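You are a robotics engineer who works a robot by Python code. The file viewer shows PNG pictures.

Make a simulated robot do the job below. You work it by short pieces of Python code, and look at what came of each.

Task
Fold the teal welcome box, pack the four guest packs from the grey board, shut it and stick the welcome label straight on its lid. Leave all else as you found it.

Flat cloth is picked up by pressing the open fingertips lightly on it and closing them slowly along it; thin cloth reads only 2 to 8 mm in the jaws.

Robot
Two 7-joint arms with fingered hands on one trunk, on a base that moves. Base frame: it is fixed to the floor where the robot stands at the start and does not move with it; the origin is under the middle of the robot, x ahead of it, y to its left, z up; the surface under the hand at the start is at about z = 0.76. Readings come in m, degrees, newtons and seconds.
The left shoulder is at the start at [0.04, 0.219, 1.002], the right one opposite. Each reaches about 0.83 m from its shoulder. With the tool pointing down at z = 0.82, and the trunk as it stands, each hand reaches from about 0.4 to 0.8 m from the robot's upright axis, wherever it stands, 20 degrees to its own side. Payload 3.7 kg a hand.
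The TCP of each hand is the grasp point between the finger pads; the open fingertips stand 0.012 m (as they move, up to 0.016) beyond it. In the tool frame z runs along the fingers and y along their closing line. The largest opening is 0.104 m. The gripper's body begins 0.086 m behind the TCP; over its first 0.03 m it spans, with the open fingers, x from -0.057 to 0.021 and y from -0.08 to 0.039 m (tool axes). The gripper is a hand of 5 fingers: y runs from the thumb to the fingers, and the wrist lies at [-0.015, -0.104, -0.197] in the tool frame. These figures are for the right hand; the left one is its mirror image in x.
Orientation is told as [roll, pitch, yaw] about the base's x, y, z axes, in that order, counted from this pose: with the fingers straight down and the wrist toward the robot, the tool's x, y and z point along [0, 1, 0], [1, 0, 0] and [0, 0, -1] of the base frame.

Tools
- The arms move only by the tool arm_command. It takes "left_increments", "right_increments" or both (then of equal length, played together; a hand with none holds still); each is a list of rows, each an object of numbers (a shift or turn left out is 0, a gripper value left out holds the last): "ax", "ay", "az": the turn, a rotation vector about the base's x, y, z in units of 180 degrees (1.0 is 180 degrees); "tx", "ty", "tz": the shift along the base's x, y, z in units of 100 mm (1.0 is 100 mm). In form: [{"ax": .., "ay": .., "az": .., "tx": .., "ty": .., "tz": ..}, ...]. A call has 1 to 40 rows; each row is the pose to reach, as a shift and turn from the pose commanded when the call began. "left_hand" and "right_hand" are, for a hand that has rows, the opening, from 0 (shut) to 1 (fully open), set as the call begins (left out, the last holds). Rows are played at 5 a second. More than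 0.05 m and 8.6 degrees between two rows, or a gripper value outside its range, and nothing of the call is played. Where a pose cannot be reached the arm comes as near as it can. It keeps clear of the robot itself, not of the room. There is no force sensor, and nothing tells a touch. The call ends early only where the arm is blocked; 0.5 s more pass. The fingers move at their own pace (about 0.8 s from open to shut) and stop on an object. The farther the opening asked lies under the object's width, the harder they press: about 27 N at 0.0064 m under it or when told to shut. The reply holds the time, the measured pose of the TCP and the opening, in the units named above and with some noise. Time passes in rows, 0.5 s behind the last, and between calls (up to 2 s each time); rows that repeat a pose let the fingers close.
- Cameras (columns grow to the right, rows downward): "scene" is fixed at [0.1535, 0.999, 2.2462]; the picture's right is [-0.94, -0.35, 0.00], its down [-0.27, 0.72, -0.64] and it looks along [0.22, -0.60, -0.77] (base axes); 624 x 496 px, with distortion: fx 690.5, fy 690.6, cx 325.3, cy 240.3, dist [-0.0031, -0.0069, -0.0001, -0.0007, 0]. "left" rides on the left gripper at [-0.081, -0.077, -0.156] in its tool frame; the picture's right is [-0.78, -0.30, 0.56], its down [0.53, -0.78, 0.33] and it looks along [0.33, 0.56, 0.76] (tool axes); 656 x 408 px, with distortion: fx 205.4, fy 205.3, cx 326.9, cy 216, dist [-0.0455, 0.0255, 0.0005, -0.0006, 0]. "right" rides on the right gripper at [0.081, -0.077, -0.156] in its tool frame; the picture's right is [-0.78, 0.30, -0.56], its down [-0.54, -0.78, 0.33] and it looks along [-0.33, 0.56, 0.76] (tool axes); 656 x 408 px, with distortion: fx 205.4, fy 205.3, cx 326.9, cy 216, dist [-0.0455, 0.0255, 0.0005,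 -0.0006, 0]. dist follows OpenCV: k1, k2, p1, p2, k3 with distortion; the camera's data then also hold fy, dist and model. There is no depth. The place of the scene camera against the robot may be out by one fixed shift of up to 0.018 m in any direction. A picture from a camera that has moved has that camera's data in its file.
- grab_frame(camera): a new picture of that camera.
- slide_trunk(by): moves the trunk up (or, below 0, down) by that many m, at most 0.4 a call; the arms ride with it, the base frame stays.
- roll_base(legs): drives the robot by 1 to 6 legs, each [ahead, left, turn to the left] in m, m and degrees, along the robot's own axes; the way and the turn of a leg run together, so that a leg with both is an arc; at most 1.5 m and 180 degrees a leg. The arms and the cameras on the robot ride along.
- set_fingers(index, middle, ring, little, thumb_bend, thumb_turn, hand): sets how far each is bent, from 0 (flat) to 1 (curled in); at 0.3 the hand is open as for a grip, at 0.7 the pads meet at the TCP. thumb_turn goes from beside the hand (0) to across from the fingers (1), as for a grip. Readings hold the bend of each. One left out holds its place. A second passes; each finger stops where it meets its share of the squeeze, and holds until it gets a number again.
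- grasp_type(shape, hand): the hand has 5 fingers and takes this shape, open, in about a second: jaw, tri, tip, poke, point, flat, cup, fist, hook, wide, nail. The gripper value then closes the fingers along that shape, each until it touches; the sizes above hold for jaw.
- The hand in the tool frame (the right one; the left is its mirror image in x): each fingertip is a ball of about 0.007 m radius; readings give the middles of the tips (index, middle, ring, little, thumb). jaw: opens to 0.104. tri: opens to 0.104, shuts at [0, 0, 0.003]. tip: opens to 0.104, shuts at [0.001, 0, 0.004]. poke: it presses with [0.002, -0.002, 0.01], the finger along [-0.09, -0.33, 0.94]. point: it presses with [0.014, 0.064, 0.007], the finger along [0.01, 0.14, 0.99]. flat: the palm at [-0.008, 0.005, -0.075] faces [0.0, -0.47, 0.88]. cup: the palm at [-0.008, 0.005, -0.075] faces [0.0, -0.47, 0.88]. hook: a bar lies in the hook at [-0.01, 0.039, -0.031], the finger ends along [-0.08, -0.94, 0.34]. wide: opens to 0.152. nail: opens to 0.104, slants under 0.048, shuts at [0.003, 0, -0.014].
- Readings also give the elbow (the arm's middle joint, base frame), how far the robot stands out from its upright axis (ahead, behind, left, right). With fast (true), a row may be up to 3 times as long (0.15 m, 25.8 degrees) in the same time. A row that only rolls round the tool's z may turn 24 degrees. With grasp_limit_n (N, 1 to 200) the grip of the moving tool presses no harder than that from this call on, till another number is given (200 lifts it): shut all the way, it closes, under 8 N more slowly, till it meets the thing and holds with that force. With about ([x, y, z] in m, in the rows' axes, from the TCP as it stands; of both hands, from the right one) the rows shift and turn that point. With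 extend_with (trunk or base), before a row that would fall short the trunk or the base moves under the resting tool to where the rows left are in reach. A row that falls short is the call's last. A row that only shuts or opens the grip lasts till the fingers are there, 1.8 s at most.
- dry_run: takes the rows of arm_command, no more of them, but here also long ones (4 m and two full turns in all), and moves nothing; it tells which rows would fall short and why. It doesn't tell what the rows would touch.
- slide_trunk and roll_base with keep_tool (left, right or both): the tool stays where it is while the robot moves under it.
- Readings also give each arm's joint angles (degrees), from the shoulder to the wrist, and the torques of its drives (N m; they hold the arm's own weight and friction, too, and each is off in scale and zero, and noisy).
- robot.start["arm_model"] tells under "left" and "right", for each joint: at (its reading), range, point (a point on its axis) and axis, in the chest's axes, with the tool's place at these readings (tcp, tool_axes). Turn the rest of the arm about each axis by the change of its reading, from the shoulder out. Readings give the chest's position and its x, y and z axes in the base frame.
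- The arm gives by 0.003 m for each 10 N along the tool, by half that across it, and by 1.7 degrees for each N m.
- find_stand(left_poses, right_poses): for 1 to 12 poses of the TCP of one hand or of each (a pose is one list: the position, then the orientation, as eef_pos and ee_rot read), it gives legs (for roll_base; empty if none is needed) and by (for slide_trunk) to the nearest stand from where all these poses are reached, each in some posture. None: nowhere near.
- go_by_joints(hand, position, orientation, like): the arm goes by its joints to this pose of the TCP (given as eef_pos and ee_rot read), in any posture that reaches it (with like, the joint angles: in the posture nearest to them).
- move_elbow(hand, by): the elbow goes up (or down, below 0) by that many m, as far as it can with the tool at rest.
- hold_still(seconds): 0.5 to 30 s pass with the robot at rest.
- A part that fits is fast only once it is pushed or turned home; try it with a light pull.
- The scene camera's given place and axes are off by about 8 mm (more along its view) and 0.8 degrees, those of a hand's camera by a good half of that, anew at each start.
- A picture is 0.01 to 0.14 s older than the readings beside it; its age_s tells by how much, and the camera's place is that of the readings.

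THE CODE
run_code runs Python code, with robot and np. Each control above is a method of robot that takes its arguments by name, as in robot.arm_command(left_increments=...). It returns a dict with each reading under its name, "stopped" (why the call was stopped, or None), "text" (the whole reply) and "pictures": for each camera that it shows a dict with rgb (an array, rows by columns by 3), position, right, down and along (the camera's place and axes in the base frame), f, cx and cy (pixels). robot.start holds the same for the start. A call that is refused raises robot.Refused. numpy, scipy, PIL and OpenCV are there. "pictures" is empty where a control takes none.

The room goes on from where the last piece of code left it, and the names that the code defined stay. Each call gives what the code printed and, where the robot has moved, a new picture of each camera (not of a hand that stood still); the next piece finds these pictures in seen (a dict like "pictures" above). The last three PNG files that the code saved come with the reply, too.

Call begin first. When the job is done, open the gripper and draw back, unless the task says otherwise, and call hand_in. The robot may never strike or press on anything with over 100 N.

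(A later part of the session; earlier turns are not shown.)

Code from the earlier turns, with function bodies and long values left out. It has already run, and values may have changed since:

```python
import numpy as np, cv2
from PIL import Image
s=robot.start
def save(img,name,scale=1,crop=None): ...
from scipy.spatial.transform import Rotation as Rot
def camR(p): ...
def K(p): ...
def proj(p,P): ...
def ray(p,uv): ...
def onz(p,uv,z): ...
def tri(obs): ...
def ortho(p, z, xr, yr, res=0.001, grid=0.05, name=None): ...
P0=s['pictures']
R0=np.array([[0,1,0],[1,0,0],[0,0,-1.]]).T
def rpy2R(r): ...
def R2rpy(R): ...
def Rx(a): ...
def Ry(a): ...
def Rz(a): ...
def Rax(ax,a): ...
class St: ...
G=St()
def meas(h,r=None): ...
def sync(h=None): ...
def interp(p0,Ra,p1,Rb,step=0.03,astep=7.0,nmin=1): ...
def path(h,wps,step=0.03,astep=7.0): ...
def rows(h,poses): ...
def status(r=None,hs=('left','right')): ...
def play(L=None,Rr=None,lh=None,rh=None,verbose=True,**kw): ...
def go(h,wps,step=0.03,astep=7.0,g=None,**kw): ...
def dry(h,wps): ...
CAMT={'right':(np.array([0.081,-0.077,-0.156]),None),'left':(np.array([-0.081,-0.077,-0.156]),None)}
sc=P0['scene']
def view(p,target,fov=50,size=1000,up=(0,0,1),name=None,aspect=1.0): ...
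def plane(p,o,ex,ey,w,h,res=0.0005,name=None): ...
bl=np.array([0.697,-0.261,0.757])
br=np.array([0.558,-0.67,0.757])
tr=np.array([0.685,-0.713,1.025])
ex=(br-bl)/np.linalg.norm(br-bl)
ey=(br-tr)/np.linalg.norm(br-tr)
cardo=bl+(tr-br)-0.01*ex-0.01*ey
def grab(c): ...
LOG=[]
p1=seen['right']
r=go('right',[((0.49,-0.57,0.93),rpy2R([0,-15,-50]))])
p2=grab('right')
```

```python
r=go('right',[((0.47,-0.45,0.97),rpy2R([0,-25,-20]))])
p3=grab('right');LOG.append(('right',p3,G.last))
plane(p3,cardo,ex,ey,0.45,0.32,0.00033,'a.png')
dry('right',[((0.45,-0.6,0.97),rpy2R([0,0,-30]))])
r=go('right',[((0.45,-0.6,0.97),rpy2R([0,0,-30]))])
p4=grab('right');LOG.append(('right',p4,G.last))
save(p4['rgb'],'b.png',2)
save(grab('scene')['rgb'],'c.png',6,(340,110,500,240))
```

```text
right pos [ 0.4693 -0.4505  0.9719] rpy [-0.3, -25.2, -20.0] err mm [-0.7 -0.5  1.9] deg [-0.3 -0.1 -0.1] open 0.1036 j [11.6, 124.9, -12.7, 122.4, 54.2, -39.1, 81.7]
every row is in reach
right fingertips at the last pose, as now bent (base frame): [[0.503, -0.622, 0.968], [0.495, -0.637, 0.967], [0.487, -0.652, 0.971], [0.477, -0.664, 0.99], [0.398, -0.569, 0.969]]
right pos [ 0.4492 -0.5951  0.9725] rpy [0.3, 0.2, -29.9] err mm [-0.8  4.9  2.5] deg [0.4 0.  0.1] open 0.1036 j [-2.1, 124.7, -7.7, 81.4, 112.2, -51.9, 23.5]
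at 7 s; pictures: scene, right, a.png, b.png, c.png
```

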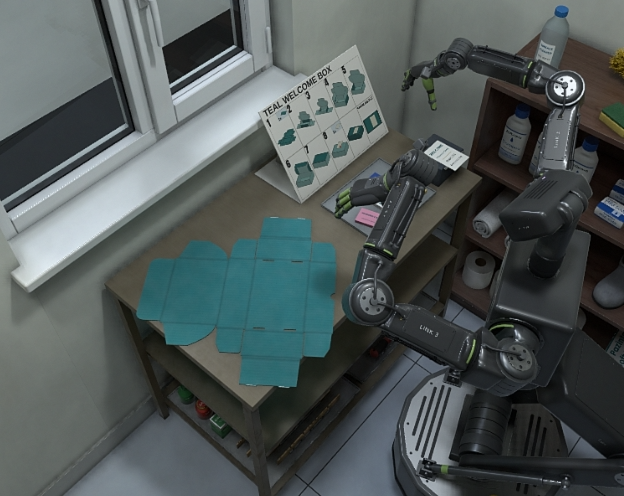

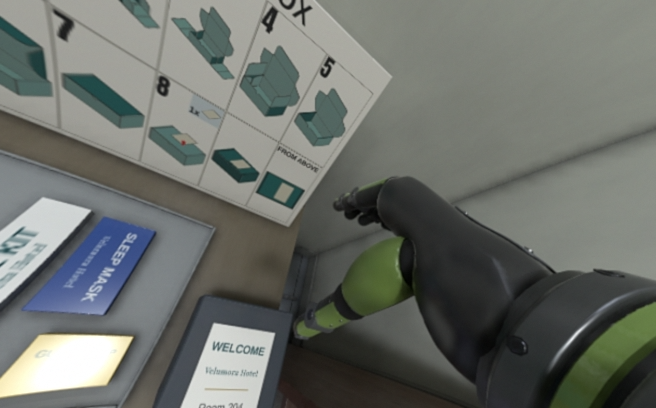

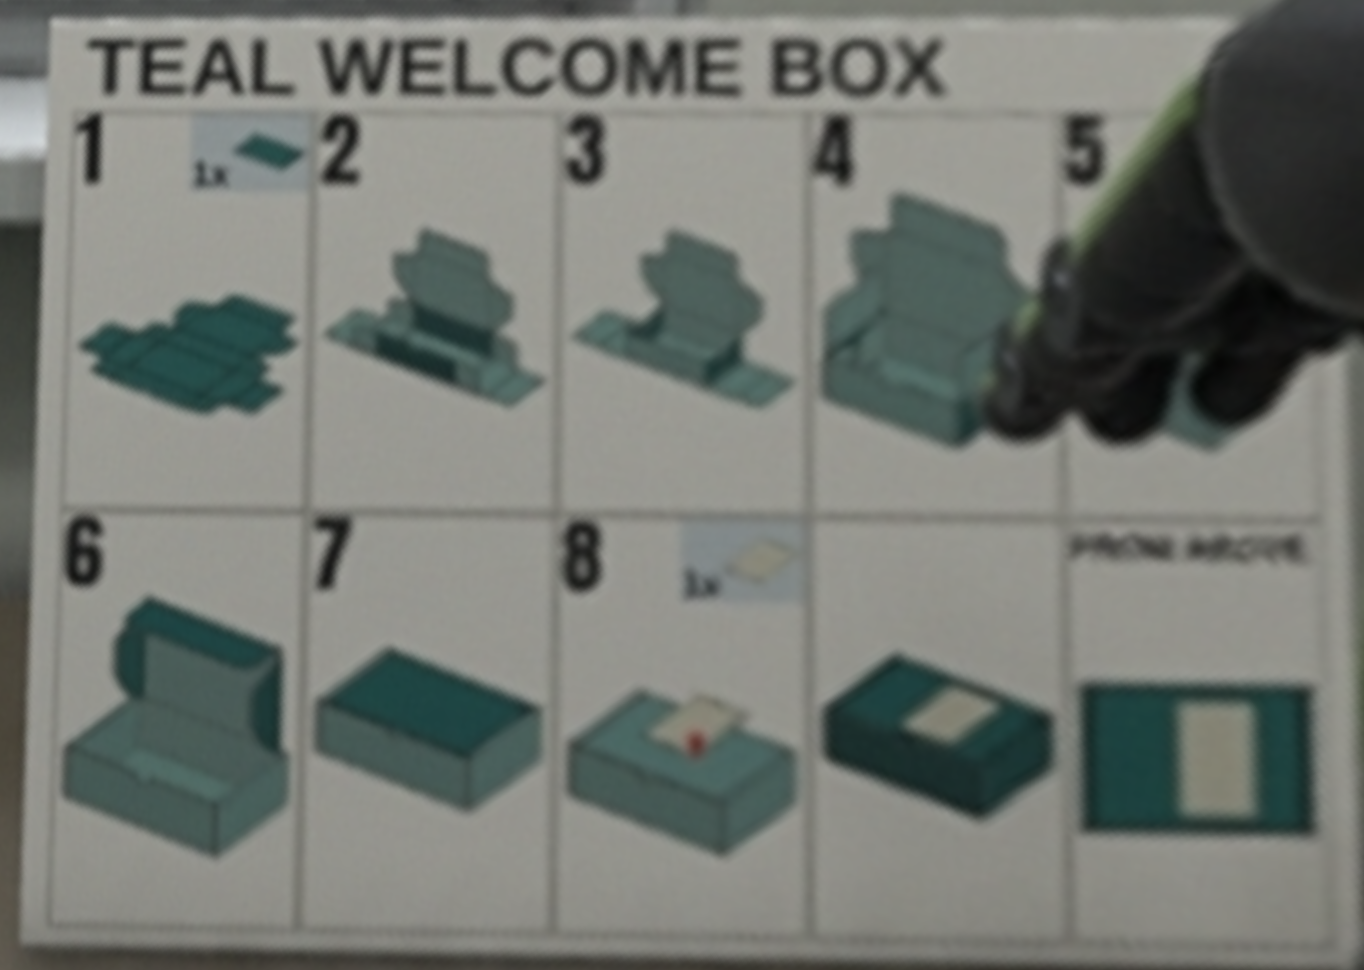

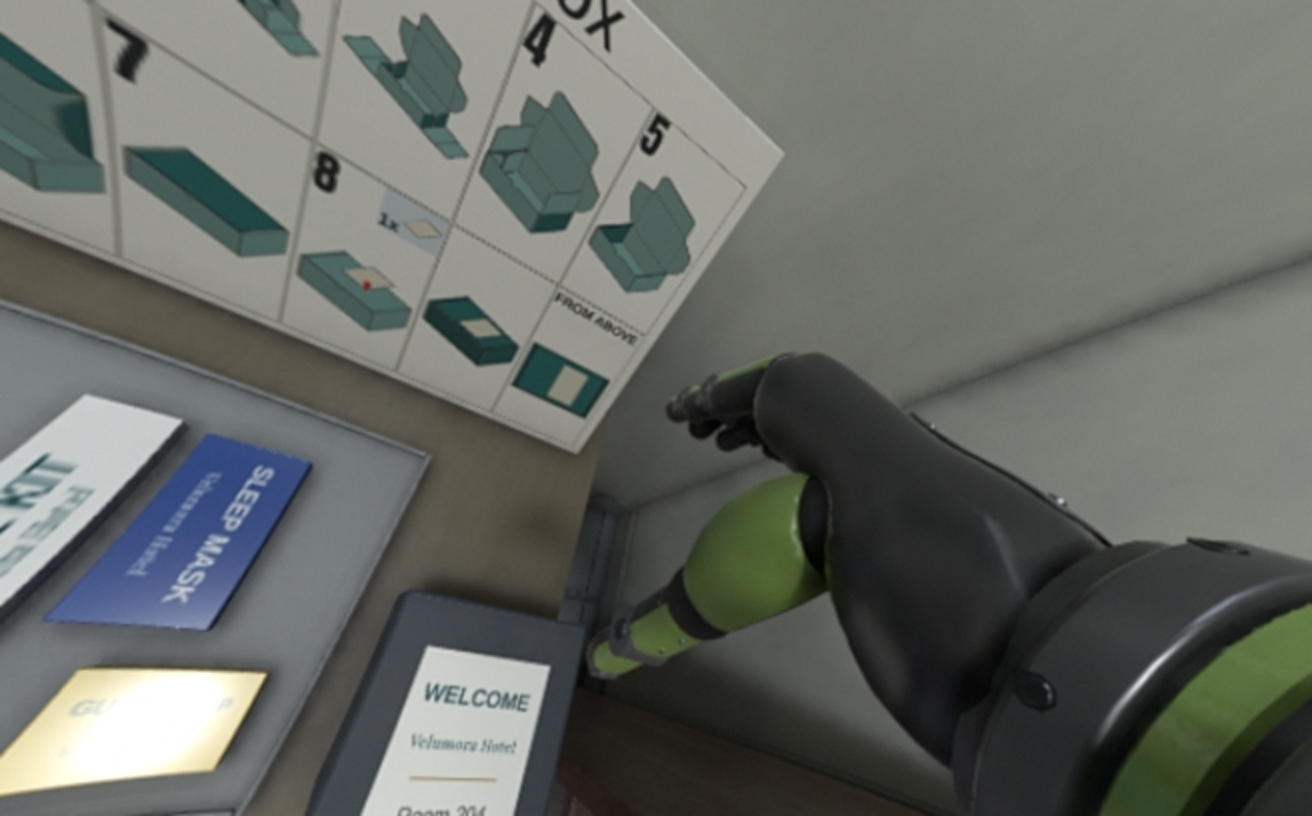

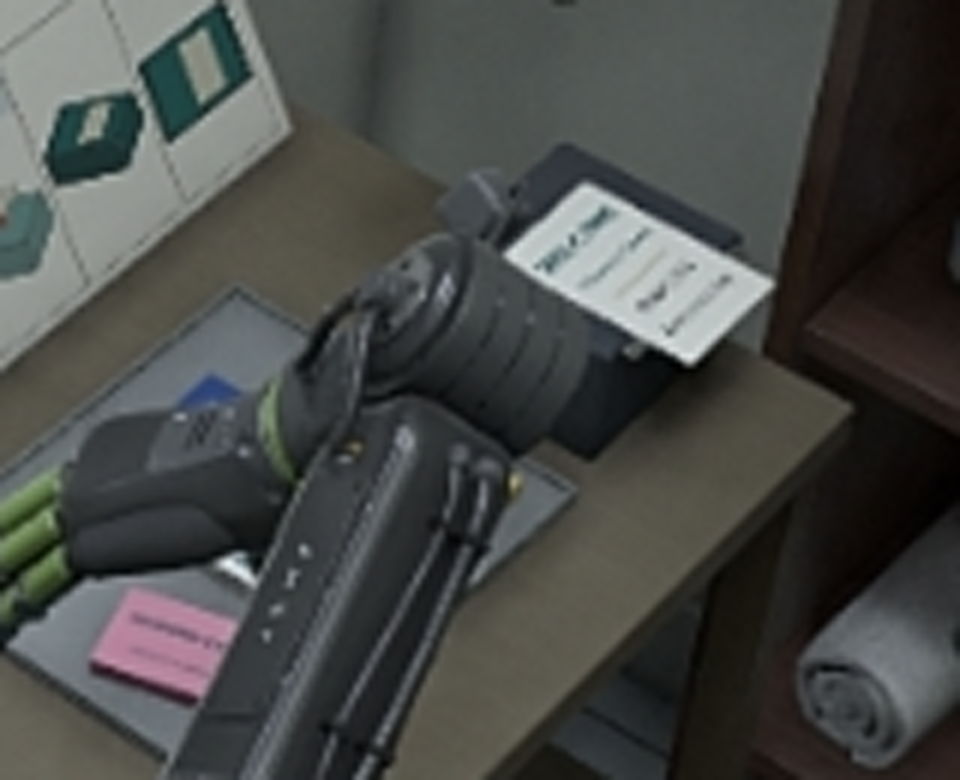

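```python
AM=s['arm_model']
def chest(r=None):
    r=r or G.last
    return np.array(r['chest position']),np.array(r['chest axes']).T
def fk(h,q,ch=None,full=False):
    m=AM[h]; T=np.eye(3); t=np.zeros(3); pts=[];axs=[]
    for i in range(7):
        a=np.array(m['axis'][i]);a=a/np.linalg.norm(a);p=np.array(m['point'][i])
        pts.append(T@p+t);axs.append(T@a)
        Q=Rot.from_rotvec(a*np.radians(q[i]-m['at'][i])).as_matrix()
        t=T@(p-Q@p)+t; T=T@Q
    cp,cR=ch or chest()
    P=cp+cR@(T@np.array(m['tcp'])+t); R=cR@T@np.array(m['tool_axes']).T
    if full: return P,R,np.array(pts)@cR.T+cp,np.array(axs)@cR.T
    return P,R
def ik(h,p,R,q0,ch=None,it=150,margin=4):
    q=np.array(q0,float); rg=np.array(AM[h]['range']); lo=rg[:,0]+margin; hi=rg[:,1]-margin
    for k in range(it):
        P,Q,pts,axs=fk(h,q,ch,True)
        e=np.r_[p-P,0.2*Rot.from_matrix(R@Q.T).as_rotvec()]
        if np.linalg.norm(e)<3e-4: break
        J=np.r_[np.cross(axs,P-pts).T,0.2*axs.T]
        for _ in range(3):
            dq=np.degrees(J.T@np.linalg.solve(J@J.T+1e-4*np.eye(6),e))
            bad=((q<=lo)&(dq<0))|((q>=hi)&(dq>0))
            if not bad.any(): break
            J[:,bad]=0
        dq*=min(1,15/max(1e-9,np.abs(dq).max()))
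        q=np.clip(q+dq,lo,hi)
    return q,np.linalg.norm(e)
for h in('left','right'):
    P,R=fk(h,G.last[h+'_joint angles']);print(P-meas(h)[0],np.degrees(Rot.from_matrix(R@meas(h)[1].T).as_rotvec()))
wl=[((0.45,0.10,1.03),rpy2R([0,0,0])),((0.56,0.26,0.95),rpy2R([0,0,-15]))]
wr=[((0.47,-0.42,0.98),rpy2R([0,0,0])),((0.55,-0.25,0.95),rpy2R([0,0,35]))]
dry('left',wl);dry('right',wr)
go('left',wl);go('right',wr)
CAL=[]
def snap(h,store=CAL):
    r=robot.grab_frame(camera=h); p=r['pictures'][h]
    if store is not None: store.append((h,p))
    return p
robot.hold_still(seconds=0.5)
pl=snap('left');pr=snap('right')
print(robot.grab_frame(camera='left').keys())
```

```text
[-0.00021686  0.0015203   0.00146613] [-0.13188965 -0.02689156 -0.08482702]
[-0.00036007  0.00080998  0.0034798 ] [-0.04392449  0.01501949  0.09184421]
every row is in reach
left fingertips at the last pose, as now bent (base frame): [[0.614, 0.24, 0.948], [0.619, 0.256, 0.947], [0.625, 0.273, 0.951], [0.626, 0.288, 0.97], [0.503, 0.276, 0.949]]
every row is in reach
right fingertips at the last pose, as now bent (base frame): [[0.593, -0.21, 0.948], [0.604, -0.223, 0.947], [0.614, -0.237, 0.951], [0.621, -0.251, 0.97], [0.501, -0.282, 0.949]]
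left pos [0.5603 0.2625 0.9521] rpy [-0.1, -0.1, -14.9] err mm [0.3 2.5 2.1] deg [-0.1 -0.1  0.1] open 0.1036 j [99.5, 53.6, -75.8, 91.4, 81.6, -77.5, 23.7]
right pos [ 0.55   -0.2498  0.9517] rpy [0.0, 0.4, 35.1] err mm [0.  0.2 1.7] deg [-0.2  0.3  0.1] open 0.1036 j [-39.5, 135.6, 39.9, 87.8, 131.6, -46.9, -12.7]
dict_keys(['stopped', 'text', 'taken', 'pictures'])
at 15 s; pictures: scene, right, left
```

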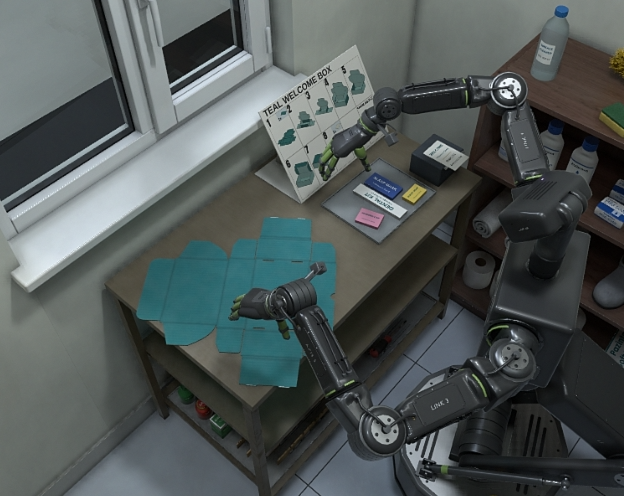

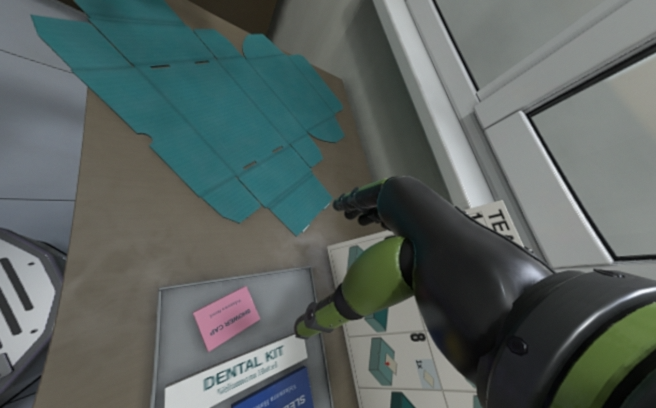

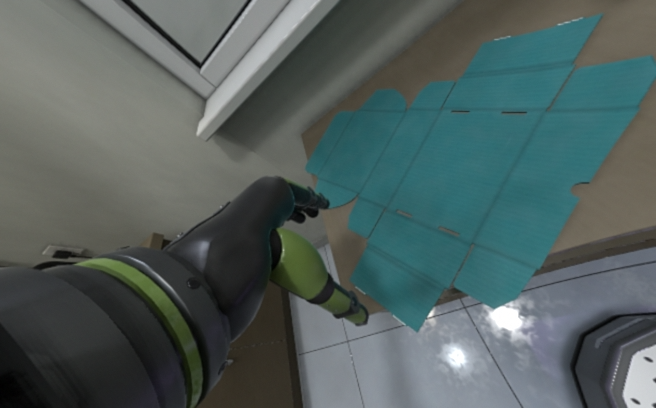

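```python
def hold(t=0.5):
    G.last=robot.hold_still(seconds=t); return G.last
for w in [((0.66,0.24,0.85),[0,0,-15]),((0.66,0.16,0.86),[0,10,-55]),((0.58,0.30,0.86),[0,0,-50]),((0.62,0.36,0.9),[0,0,0])]:
    go('left',[(w[0],rpy2R(w[1]))]);hold();snap('left')
go('left',[((0.45,0.42,0.95),rpy2R([0,0,0]))])
for w in [((0.58,-0.15,0.87),[0,0,35]),((0.66,-0.02,0.86),[0,0,60]),((0.56,0.0,0.86),[0,0,75]),((0.60,-0.1,0.92),[0,10,50])]:
    go('right',[(w[0],rpy2R(w[1]))]);hold();snap('right')
ims=[ortho(p,0.76,(0.42,1.0),(-0.25,0.36),0.0012,grid=0.1) for h,p in CAL]
Image.fromarray(np.vstack([np.hstack(ims[0:3]),np.hstack(ims[3:6])])).save('a.png')
Image.fromarray(np.vstack([np.hstack(ims[6:8]),np.hstack(ims[8:10])])).save('b.png')
```

```text
left pos [0.6591 0.2439 0.8512] rpy [-0.2, -0.1, -14.9] err mm [-0.9  3.9  1.2] deg [-0.2 -0.   0.1] open 0.1035 j [89.9, 39.8, -80.0, 68.5, 77.3, -63.0, 15.1]
left pos [0.66   0.1593 0.8617] rpy [0.2, 10.2, -55.0] err mm [ 0.  -0.7  1.7] deg [ 0.3 -0.  -0. ] open 0.1035 j [92.7, 16.1, -73.9, 33.5, 93.7, -80.0, -38.3]
left pos [0.579  0.301  0.8607] rpy [-0.1, 0.1, -50.2] err mm [-1.   1.   0.7] deg [ 0.   0.1 -0.2] open 0.1035 j [83.9, 52.7, -68.4, 72.7, 100.7, -73.2, -32.4]
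left pos [0.6184 0.3632 0.9005] rpy [-0.1, -0.1, 0.1] err mm [-1.6  3.2  0.5] deg [-0.1 -0.1  0.1] open 0.1035 j [92.6, 53.5, -75.2, 75.3, 73.8, -72.1, 21.8]
left pos [0.4488 0.4213 0.9513] rpy [-0.1, -0.2, 0.0] err mm [-1.2  1.3  1.3] deg [-0.1 -0.2 -0. ] open 0.1035 j [98.1, 82.0, -69.8, 105.2, 84.1, -82.6, 22.8]
right pos [ 0.5798 -0.1474  0.8704] rpy [-0.2, 0.0, 35.0] err mm [-0.2  2.6  0.4] deg [-0.2 -0.1  0. ] open 0.1036 j [-54.2, 146.7, 46.3, 88.2, 118.3, -34.8, 5.3]
right pos [ 0.5975 -0.1192  0.8688] rpy [-0.3, 0.1, 40.6] err mm [-62.5 -99.2   8.8] deg [ -0.3  -0.2 -19.4] open 0.1036 j [-65.7, 146.9, 63.0, 81.1, 111.2, -43.9, 1.4]
right pos [ 0.496  -0.0983  0.868 ] rpy [-0.2, 0.0, 55.4] err mm [-64.  -98.3   8. ] deg [ -0.1  -0.2 -19.6] open 0.1036 j [-59.8, 138.9, 61.0, 102.7, 111.9, -40.8, -2.5]
right pos [ 0.5404 -0.1995  0.9304] rpy [-3.4, 9.4, 30.5] err mm [-59.6 -99.5  10.4] deg [ -2.2  -2.6 -18.9] open 0.1036 j [-48.9, 140.4, 54.2, 89.8, 112.8, -57.5, 9.5]
at 34 s; pictures: scene, right, left, a.png, b.png
```

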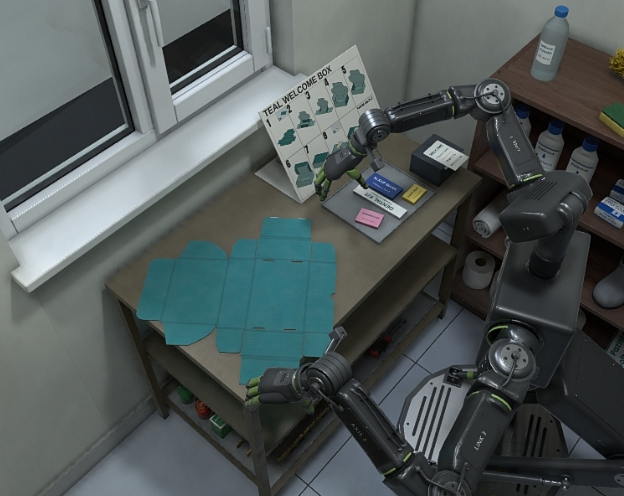

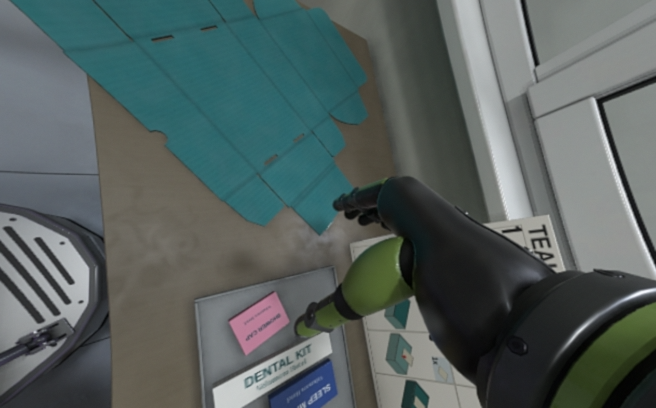

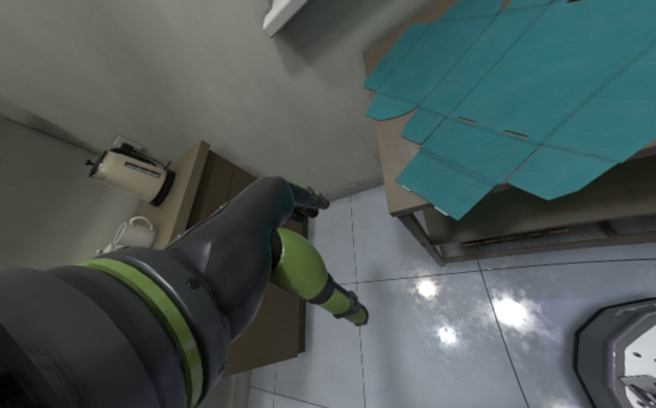

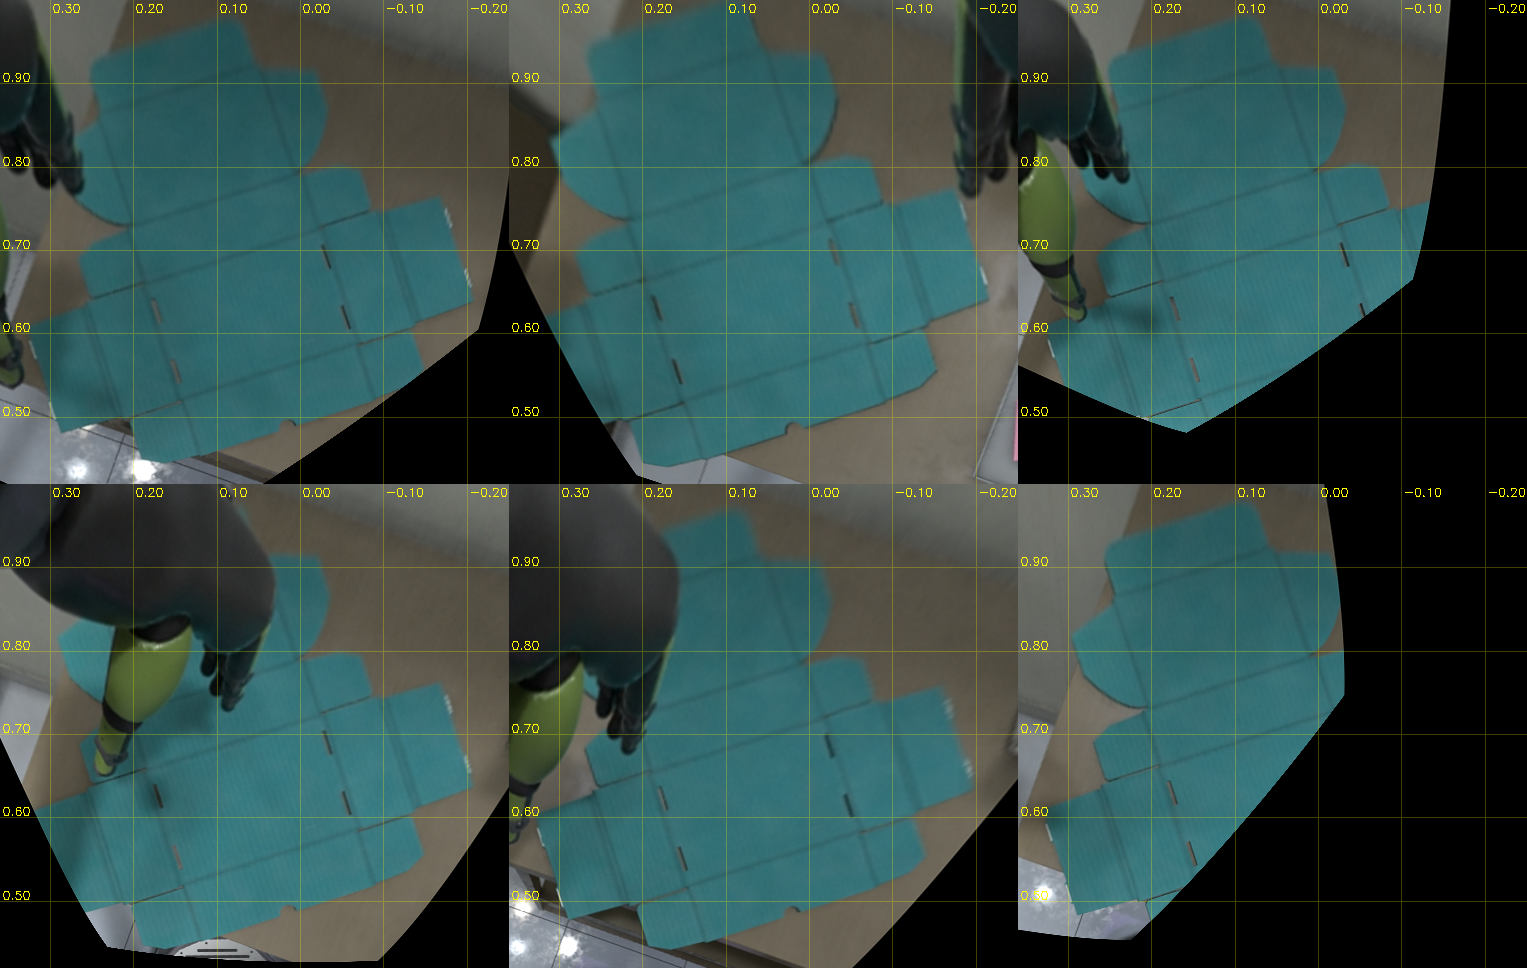

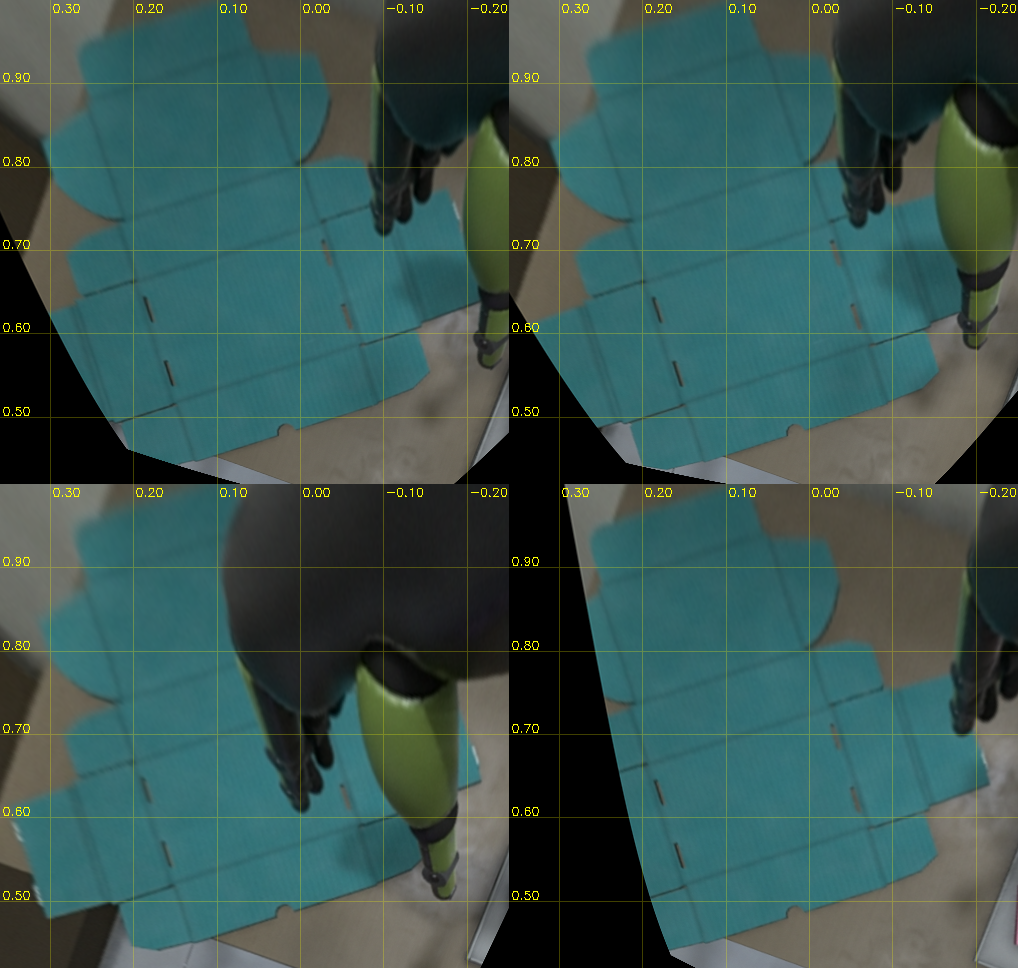

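```python
sync()
class Short(Exception): pass
KNOWN=('time','left_','right_','trunk travel','robot x','stands out','chest ','left joints','right joints')
def extra(r): return [l for l in r['text'].split('\n') if not l.startswith(KNOWN)]
def play(L=None,Rr=None,lh=None,rh=None,verbose=True,tol=0.015,**kw):
    n=max(len(L or []),len(Rr or []))
    if L: L=L+[L[-1]]*(n-len(L))
    if Rr: Rr=Rr+[Rr[-1]]*(n-len(Rr))
    hs=[h for h,x in(('left',L),('right',Rr)) if x]
    for i in range(0,n,40):
        a=dict(kw)
        if L:
            a['left_increments']=rows('left',L[i:i+40])
            if lh is not None and i==0:a['left_hand']=lh
        if Rr:
            a['right_increments']=rows('right',Rr[i:i+40])
            if rh is not None and i==0:a['right_hand']=rh
        r=robot.arm_command(**a); G.last=r
        if L: G.cmd['left']=L[i:i+40][-1]
        if Rr: G.cmd['right']=Rr[i:i+40][-1]
        ex_=extra(r)
        if ex_: print('NOTE',ex_)
        bad=[h for h in hs if np.linalg.norm(meas(h)[0]-G.cmd[h][0])>tol or np.degrees(Rot.from_matrix(meas(h)[1]@G.cmd[h][1].T).magnitude())>5]
        if r['stopped'] or bad or any('short' in l for l in ex_):
            print('STOPPED',r['stopped'],bad); status()
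            for h in hs: sync(h)
            raise Short()
    if verbose: status(hs=hs)
    return r
def byj(h,p,R,like=None):
    kw=dict(like=[float(x) for x in like]) if like is not None else {}
    r=robot.go_by_joints(hand=h,position=[float(x) for x in p],orientation=[float(x) for x in R2rpy(R)],**kw);G.last=r
    G.cmd[h]=(np.array(p,float),R); print(r['stopped'],extra(r)); status(hs=[h])
    if np.linalg.norm(meas(h)[0]-G.cmd[h][0])>0.01: sync(h); raise Short()
go('right',[((0.42,-0.33,1.02),rpy2R([0,0,10]))])
print(G.last['right_elbow'])
q,e=ik('right',np.array([0.42,-0.33,1.02]),rpy2R([0,0,10]),[95,70,-70,100,84,-90,20]);print(q,e,fk('right',q,full=True)[2])
print(fk('left',G.last['left_joint angles'],full=True)[2])
```

```text
right pos [ 0.4172 -0.3318  1.0184] rpy [0.1, -0.2, 9.9] err mm [-2.8 -1.8 -1.6] deg [ 0.1 -0.2 -0.1] open 0.1036 j [-17.5, 108.4, 48.6, 111.3, 102.6, -76.2, 26.2]
[0.0876, -0.5134, 1.1086]
[103.78655181  73.15547999 -62.15478529 110.43261503  90.9761318
 -94.2167575   28.01098958] 1.1615051739535213e-06 [[ 0.03981512 -0.14849568  1.00304752]
 [ 0.03976948 -0.2169957   1.00323861]
 [ 0.06659933 -0.30806724  1.01008805]
 [ 0.14334213 -0.51534697  1.03902087]
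 [ 0.20666735 -0.47752018  1.10008389]
 [ 0.3197287  -0.36294129  1.21727805]
 [ 0.35231283 -0.35718358  1.17336958]]
[[0.03978482 0.15270408 1.00232704]
 [0.03976647 0.221304   1.00210078]
 [0.05225591 0.31561122 1.00353781]
 [0.09895693 0.53326264 1.0161224 ]
 [0.18224211 0.51585069 1.06016664]
 [0.34391935 0.43946903 1.14781615]
 [0.37702139 0.43920681 1.10381834]]
at 36 s; pictures: scene, right
```

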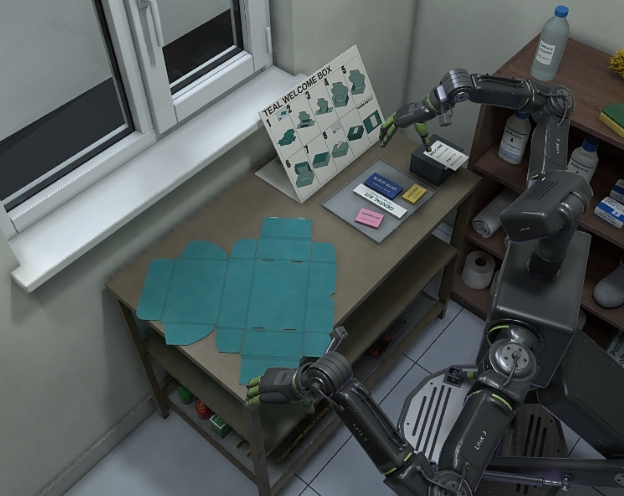

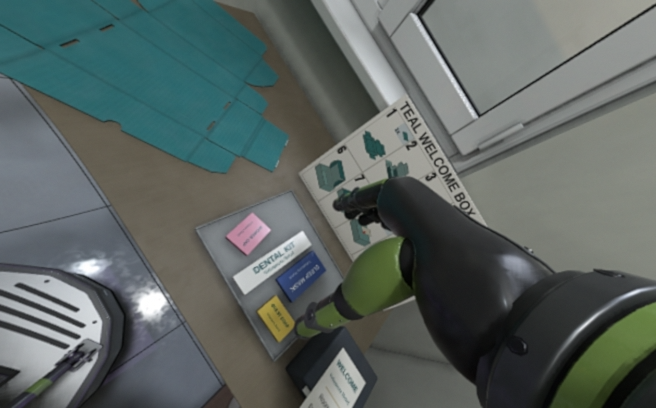

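```python
q0=np.array(G.last['right_joint angles'])
for t in np.linspace(0,1,6):
    P,R,pts,_=fk('right',q0+(q-q0)*t,full=True);print(np.round(P,3),np.round(pts[3],3))
byj('right',(0.42,-0.33,1.02),rpy2R([0,0,10]),q)
snap('right')
for w in [((0.55,-0.15,0.9),[0,0,35]),((0.62,-0.08,0.86),[0,0,60]),((0.54,0.02,0.86),[0,0,70])]:
    go('right',[(w[0],rpy2R(w[1]))]);hold();snap('right')
go('right',[((0.45,-0.2,0.95),rpy2R([0,0,20]))])
scs=[grab('scene') for i in range(4)]
SC0=dict(scs[0]);SC0['rgb']=np.mean([x['rgb'] for x in scs],0).astype(np.uint8)
ortho(CAL[-2][1],0.76,(0.42,1.0),(-0.25,0.36),0.0005,grid=0,name='a.png');
```

```text
[ 0.416 -0.33   1.02 ] [ 0.087 -0.513  1.109]
[ 0.395 -0.387  1.017] [ 0.049 -0.526  1.077]
[ 0.386 -0.406  1.001] [ 0.044 -0.533  1.036]
[ 0.394 -0.392  0.99 ] [ 0.068 -0.534  1.008]
[ 0.409 -0.36   0.996] [ 0.108 -0.527  1.007]
[ 0.42 -0.33  1.02] [ 0.143 -0.515  1.039]
stopped (right hand): the arm was blocked; the commanded pose is now the measured one ['stopped (right hand): the arm was blocked; the commanded pose is now the measured one']
right pos [ 0.4063 -0.3659  1.0203] rpy [1.2, -1.1, 4.4] err mm [-13.7 -35.9   0.3] deg [ 1.3 -0.9 -5.6] open 0.1036 j [-5.4, 104.5, 37.8, 111.3, 100.9, -78.2, 26.9]
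Traceback (most recent call last):
  File "code10", line 5, in <module>
    byj('right',(0.42,-0.33,1.02),rpy2R([0,0,10]),q)
    ~~~^^^^^^^^^^^^^^^^^^^^^^^^^^^^^^^^^^^^^^^^^^^^^
  File "code9", line 35, in byj
    if np.linalg.norm(meas(h)[0]-G.cmd[h][0])>0.01: sync(h); raise Short()
                                                             ^^^^^^^^^^^^^
Short
at 38 s; pictures: scene, right
```

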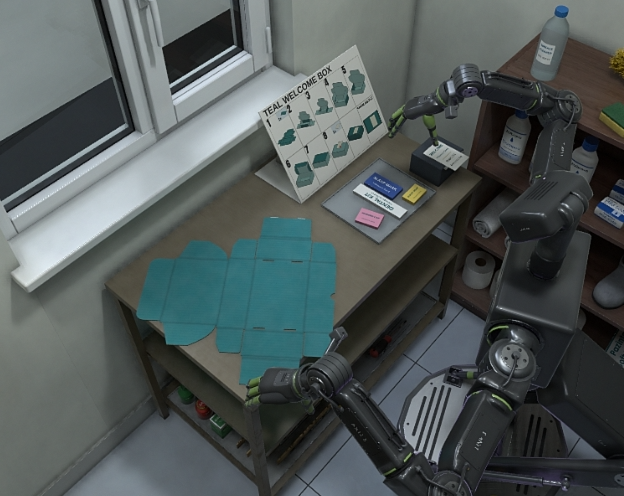

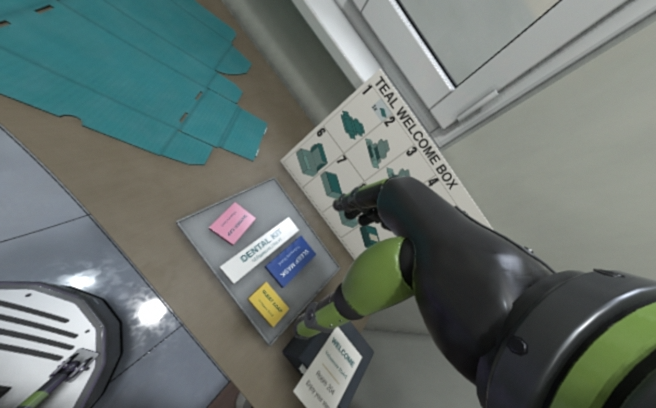

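```python
print(G.last['text'])
sync()
a=P0['scene']['rgb'];b=seen['scene']['rgb']
save(np.hstack([a[0:330,420:624],b[0:330,420:624]]),'a.png',3.5)
for z in (0.9,1.0,1.05,1.1,1.2): print(z,onz(sc,[(486,83),(620,117),(530,38)],z).round(3).tolist())
print(onz(sc,[(451,297),(487,319)],0))
```

```text
time: 37.5
left_eef_pos: [0.4501, 0.4218, 0.9507]
left_ee_rot: [-0.1, -0.2, 0.0]
left_opening: 0.1035
left_shape: jaw
left_bend: [0.3, 0.3, 0.3, 0.3, 0.3, 0.97]
left_fingertips: [[-0.0061, 0.0577, 0.0029], [0.0113, 0.0593, 0.0033], [0.0279, 0.0599, -0.0007], [0.0433, 0.0567, -0.019], [-0.0001, -0.0593, 0.0018]]
left_joint angles: [97.6, 82.4, -70.1, 105.5, 84.0, -81.9, 22.8]
left_joint torques: [8.72, -0.34, 5.37, 1.38, -0.15, 0.75, 0.08]
left_elbow: [0.0985, 0.5339, 1.0219]
right_eef_pos: [0.4063, -0.3659, 1.0203]
right_ee_rot: [1.2, -1.1, 4.4]
right_opening: 0.1036
right_shape: jaw
right_bend: [0.3, 0.3, 0.3, 0.3, 0.3, 0.97]
right_fingertips: [[0.0059, 0.0583, 0.0029], [-0.0117, 0.0583, 0.0041], [-0.028, 0.0586, 0.0007], [-0.0429, 0.0571, -0.0188], [0.0, -0.0584, 0.0021]]
right_joint angles: [-5.4, 104.5, 37.8, 111.3, 100.9, -78.2, 26.9]
right_joint torques: [5.56, 9.98, 5.98, -1.07, -0.22, 0.74, -0.03]
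right_elbow: [0.0617, -0.5211, 1.0896]
trunk travel left (down, up): [-0.241, 0.231]
robot x, y, heading: [-0.0021, -0.0003, -0.0]
stands out: [0.525, 0.423, 0.596, 0.594]
chest position: [-0.0001, 0.0008, 1.0021]
chest axes: [[1.0, 0.0001, -0.0004], [-0.0001, 1.0, -0.0011], [0.0004, 0.0011, 1.0]]
stopped (right hand): the arm was blocked; the commanded pose is now the measured one
0.9 [[0.299, -0.823, 0.9], [-0.11, -0.803, 0.9], [0.211, -1.115, 0.9]]
1.0 [[0.288, -0.688, 1.0], [-0.09, -0.67, 1.0], [0.207, -0.958, 1.0]]
1.05 [[0.283, -0.62, 1.05], [-0.081, -0.603, 1.05], [0.205, -0.879, 1.05]]
1.1 [[0.277, -0.552, 1.1], [-0.071, -0.536, 1.1], [0.203, -0.801, 1.1]]
1.2 [[0.266, -0.417, 1.2], [-0.051, -0.402, 1.2], [0.199, -0.644, 1.2]]
[[ 0.23894652 -0.64919198  0.        ]
 [ 0.08348922 -0.59686892  0.        ]]
at 38 s; pictures: a.png
```

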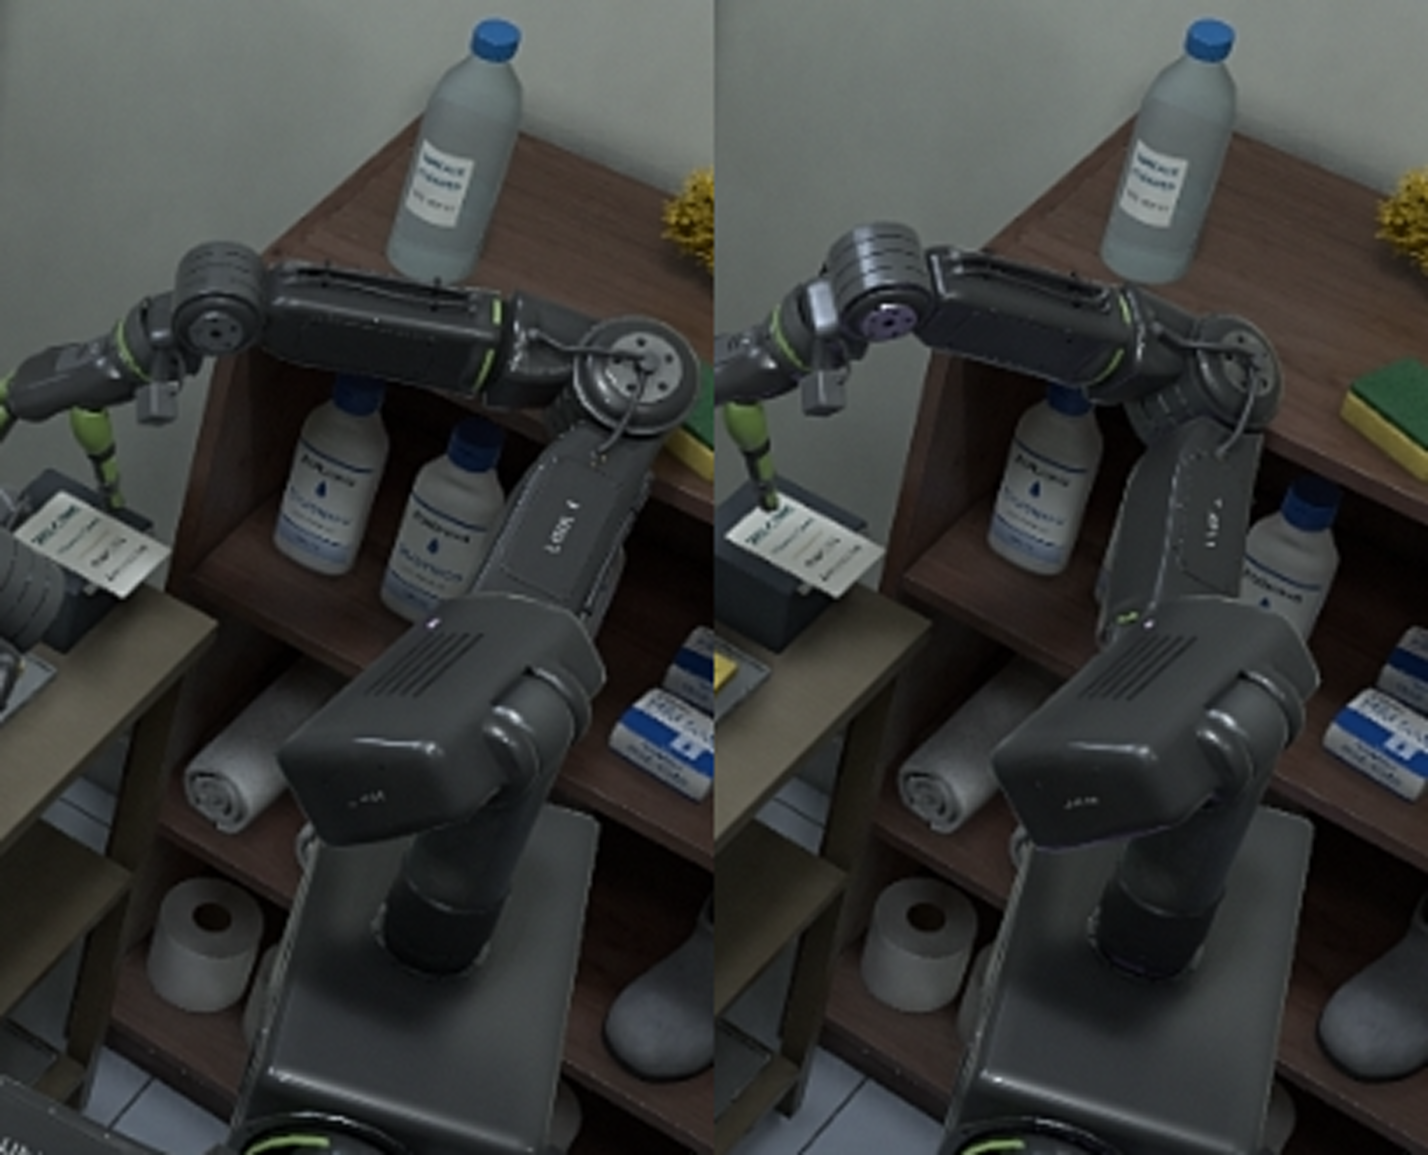

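```python
go('right',[((0.47,-0.25,1.02),rpy2R([0,0,0]))],step=0.015)
print(G.last['right_elbow'],G.last['stands out'])
pl=snap('left',None)
print(onz(pl,[(305,352),(250,372)],0))
go('left',[((0.36,0.52,0.98),rpy2R([0,0,60]))])
pa=snap('left',None);print(G.last['left_elbow'])
go('left',[((0.30,0.52,0.98),rpy2R([0,0,100]))])
pb=snap('left',None)
ims=[ortho(p,0,(-1.0,1.3),(-0.5,1.8),0.004,grid=0.25) for p in (pl,pa,pb)]
Image.fromarray(np.hstack(ims)).save('a.png')
save(np.vstack([pa['rgb'],pb['rgb']]),'b.png',1.5)
```

```text
right pos [ 0.4684 -0.2505  1.0191] rpy [-0.1, 0.1, 0.0] err mm [-1.6 -0.5 -0.9] deg [-0.1  0.1  0. ] open 0.1036 j [-20.8, 131.9, 41.8, 108.0, 104.7, -62.7, 47.4]
[0.1318, -0.4463, 1.2096] [0.545, 0.423, 0.595, 0.525]
[[0.45150103 1.26862039 0.        ]
 [0.4658764  1.76897568 0.        ]]
left pos [0.3564 0.5185 0.9805] rpy [0.2, 0.3, 59.7] err mm [-3.6 -1.5  0.5] deg [-0.2  0.3 -0.3] open 0.1035 j [100.0, 87.5, -64.4, 111.7, 63.9, -114.7, 67.9]
[0.0665, 0.5356, 1.0209]
NOTE ['left hand out of reach, approached as far as the arm can: row 2 (row 2: joint 1, 6 at its end (1 is at the shoulder); short by 0.011 m and 7.0 degrees)']
STOPPED None ['left']
left pos [0.3491 0.518  0.9806] rpy [0.3, 0.4, 66.7] err mm [49.1 -2.   0.6] deg [ -0.4   0.3 -33.3] open 0.1035 j [165.1, 86.4, -132.6, 112.7, 66.1, -115.6, 76.3]
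right pos [ 0.4697 -0.2497  1.0199] rpy [-0.1, 0.0, 0.0] err mm [-0.3  0.3 -0.1] deg [-0.1 -0.   0. ] open 0.1036 j [-21.3, 131.5, 42.4, 108.2, 104.1, -63.0, 47.7]
Traceback (most recent call last):
  File "code12", line 8, in <module>
    go('left',[((0.30,0.52,0.98),rpy2R([0,0,100]))])
    ~~^^^^^^^^^^^^^^^^^^^^^^^^^^^^^^^^^^^^^^^^^^^^^^
  File "code3", line 64, in go
    return play(L=P,lh=g,**kw) if h=='left' else play(Rr=P,rh=g,**kw)
           ~~~~^^^^^^^^^^^^^^^
  File "code9", line 28, in play
    raise Short()
Short
at 45 s; pictures: scene, right, left
```

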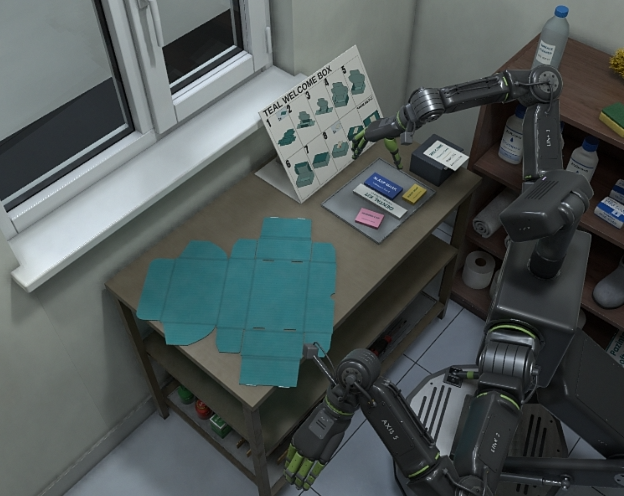

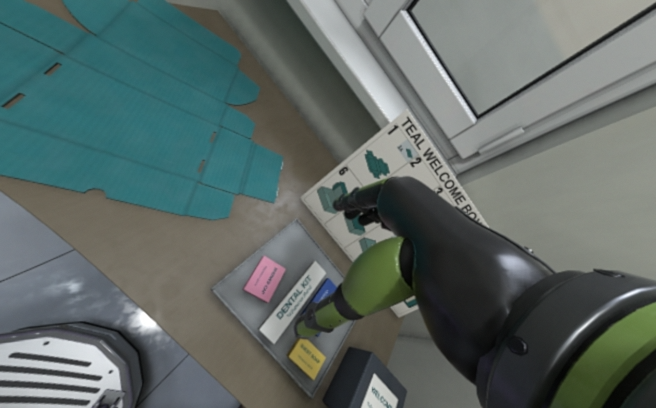

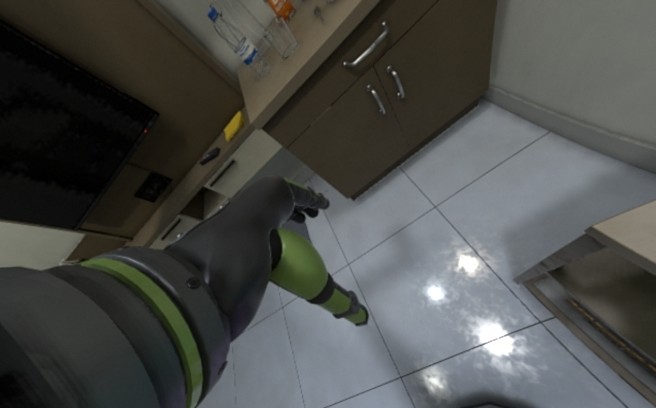

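```python
go('left',[((0.45,0.35,1.0),rpy2R([0,0,-10]))])
def basepose(r=None): return np.array((r or G.last)['robot x, y, heading'])
def roll(legs,**kw):
    r=robot.roll_base(legs=[[float(x) for x in l] for l in legs],**kw);G.last=r;print(r['stopped'],extra(r),r['robot x, y, heading']);sync();return r
def drive(x,y,hd,**kw):
    b=basepose(); d=Rz(-b[2])[:2,:2]@(np.array([x,y])-b[:2]); legs=[[d[0],d[1],0]]
    if abs(hd-b[2])>0.7: legs.append([0,0,hd-b[2]])
    return roll(legs,**kw)
TH=-20.0
U=Rz(TH)[:,0];V=Rz(TH)[:,1]
t=-0.06*U+0.27*V
drive(t[0],t[1],-20)
status();print(G.last['right_elbow'],G.last['stands out'])
```

```text
left pos [0.4527 0.3485 1.0016] rpy [-0.3, -0.1, -10.4] err mm [ 2.7 -1.5  1.6] deg [-0.3 -0.  -0.4] open 0.1035 j [139.7, 72.8, -111.2, 105.2, 97.1, -77.2, 22.2]
None [] [0.0406, 0.2713, -19.6]
left pos [0.5821 0.4502 1.0025] rpy [-0.3, -0.2, -29.8] err mm [0. 0. 0.] deg [0. 0. 0.] open 0.1035 j [139.7, 72.8, -111.2, 105.2, 97.0, -77.3, 22.4]
right pos [ 0.396  -0.1203  1.0195] rpy [0.0, 0.0, -19.5] err mm [0. 0. 0.] deg [0. 0. 0.] open 0.1036 j [-21.3, 131.5, 42.5, 108.1, 104.2, -63.1, 47.6]
[0.0138, -0.1942, 1.2056] [0.545, 0.423, 0.586, 0.526]
at 51 s; pictures: scene, right, left
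```

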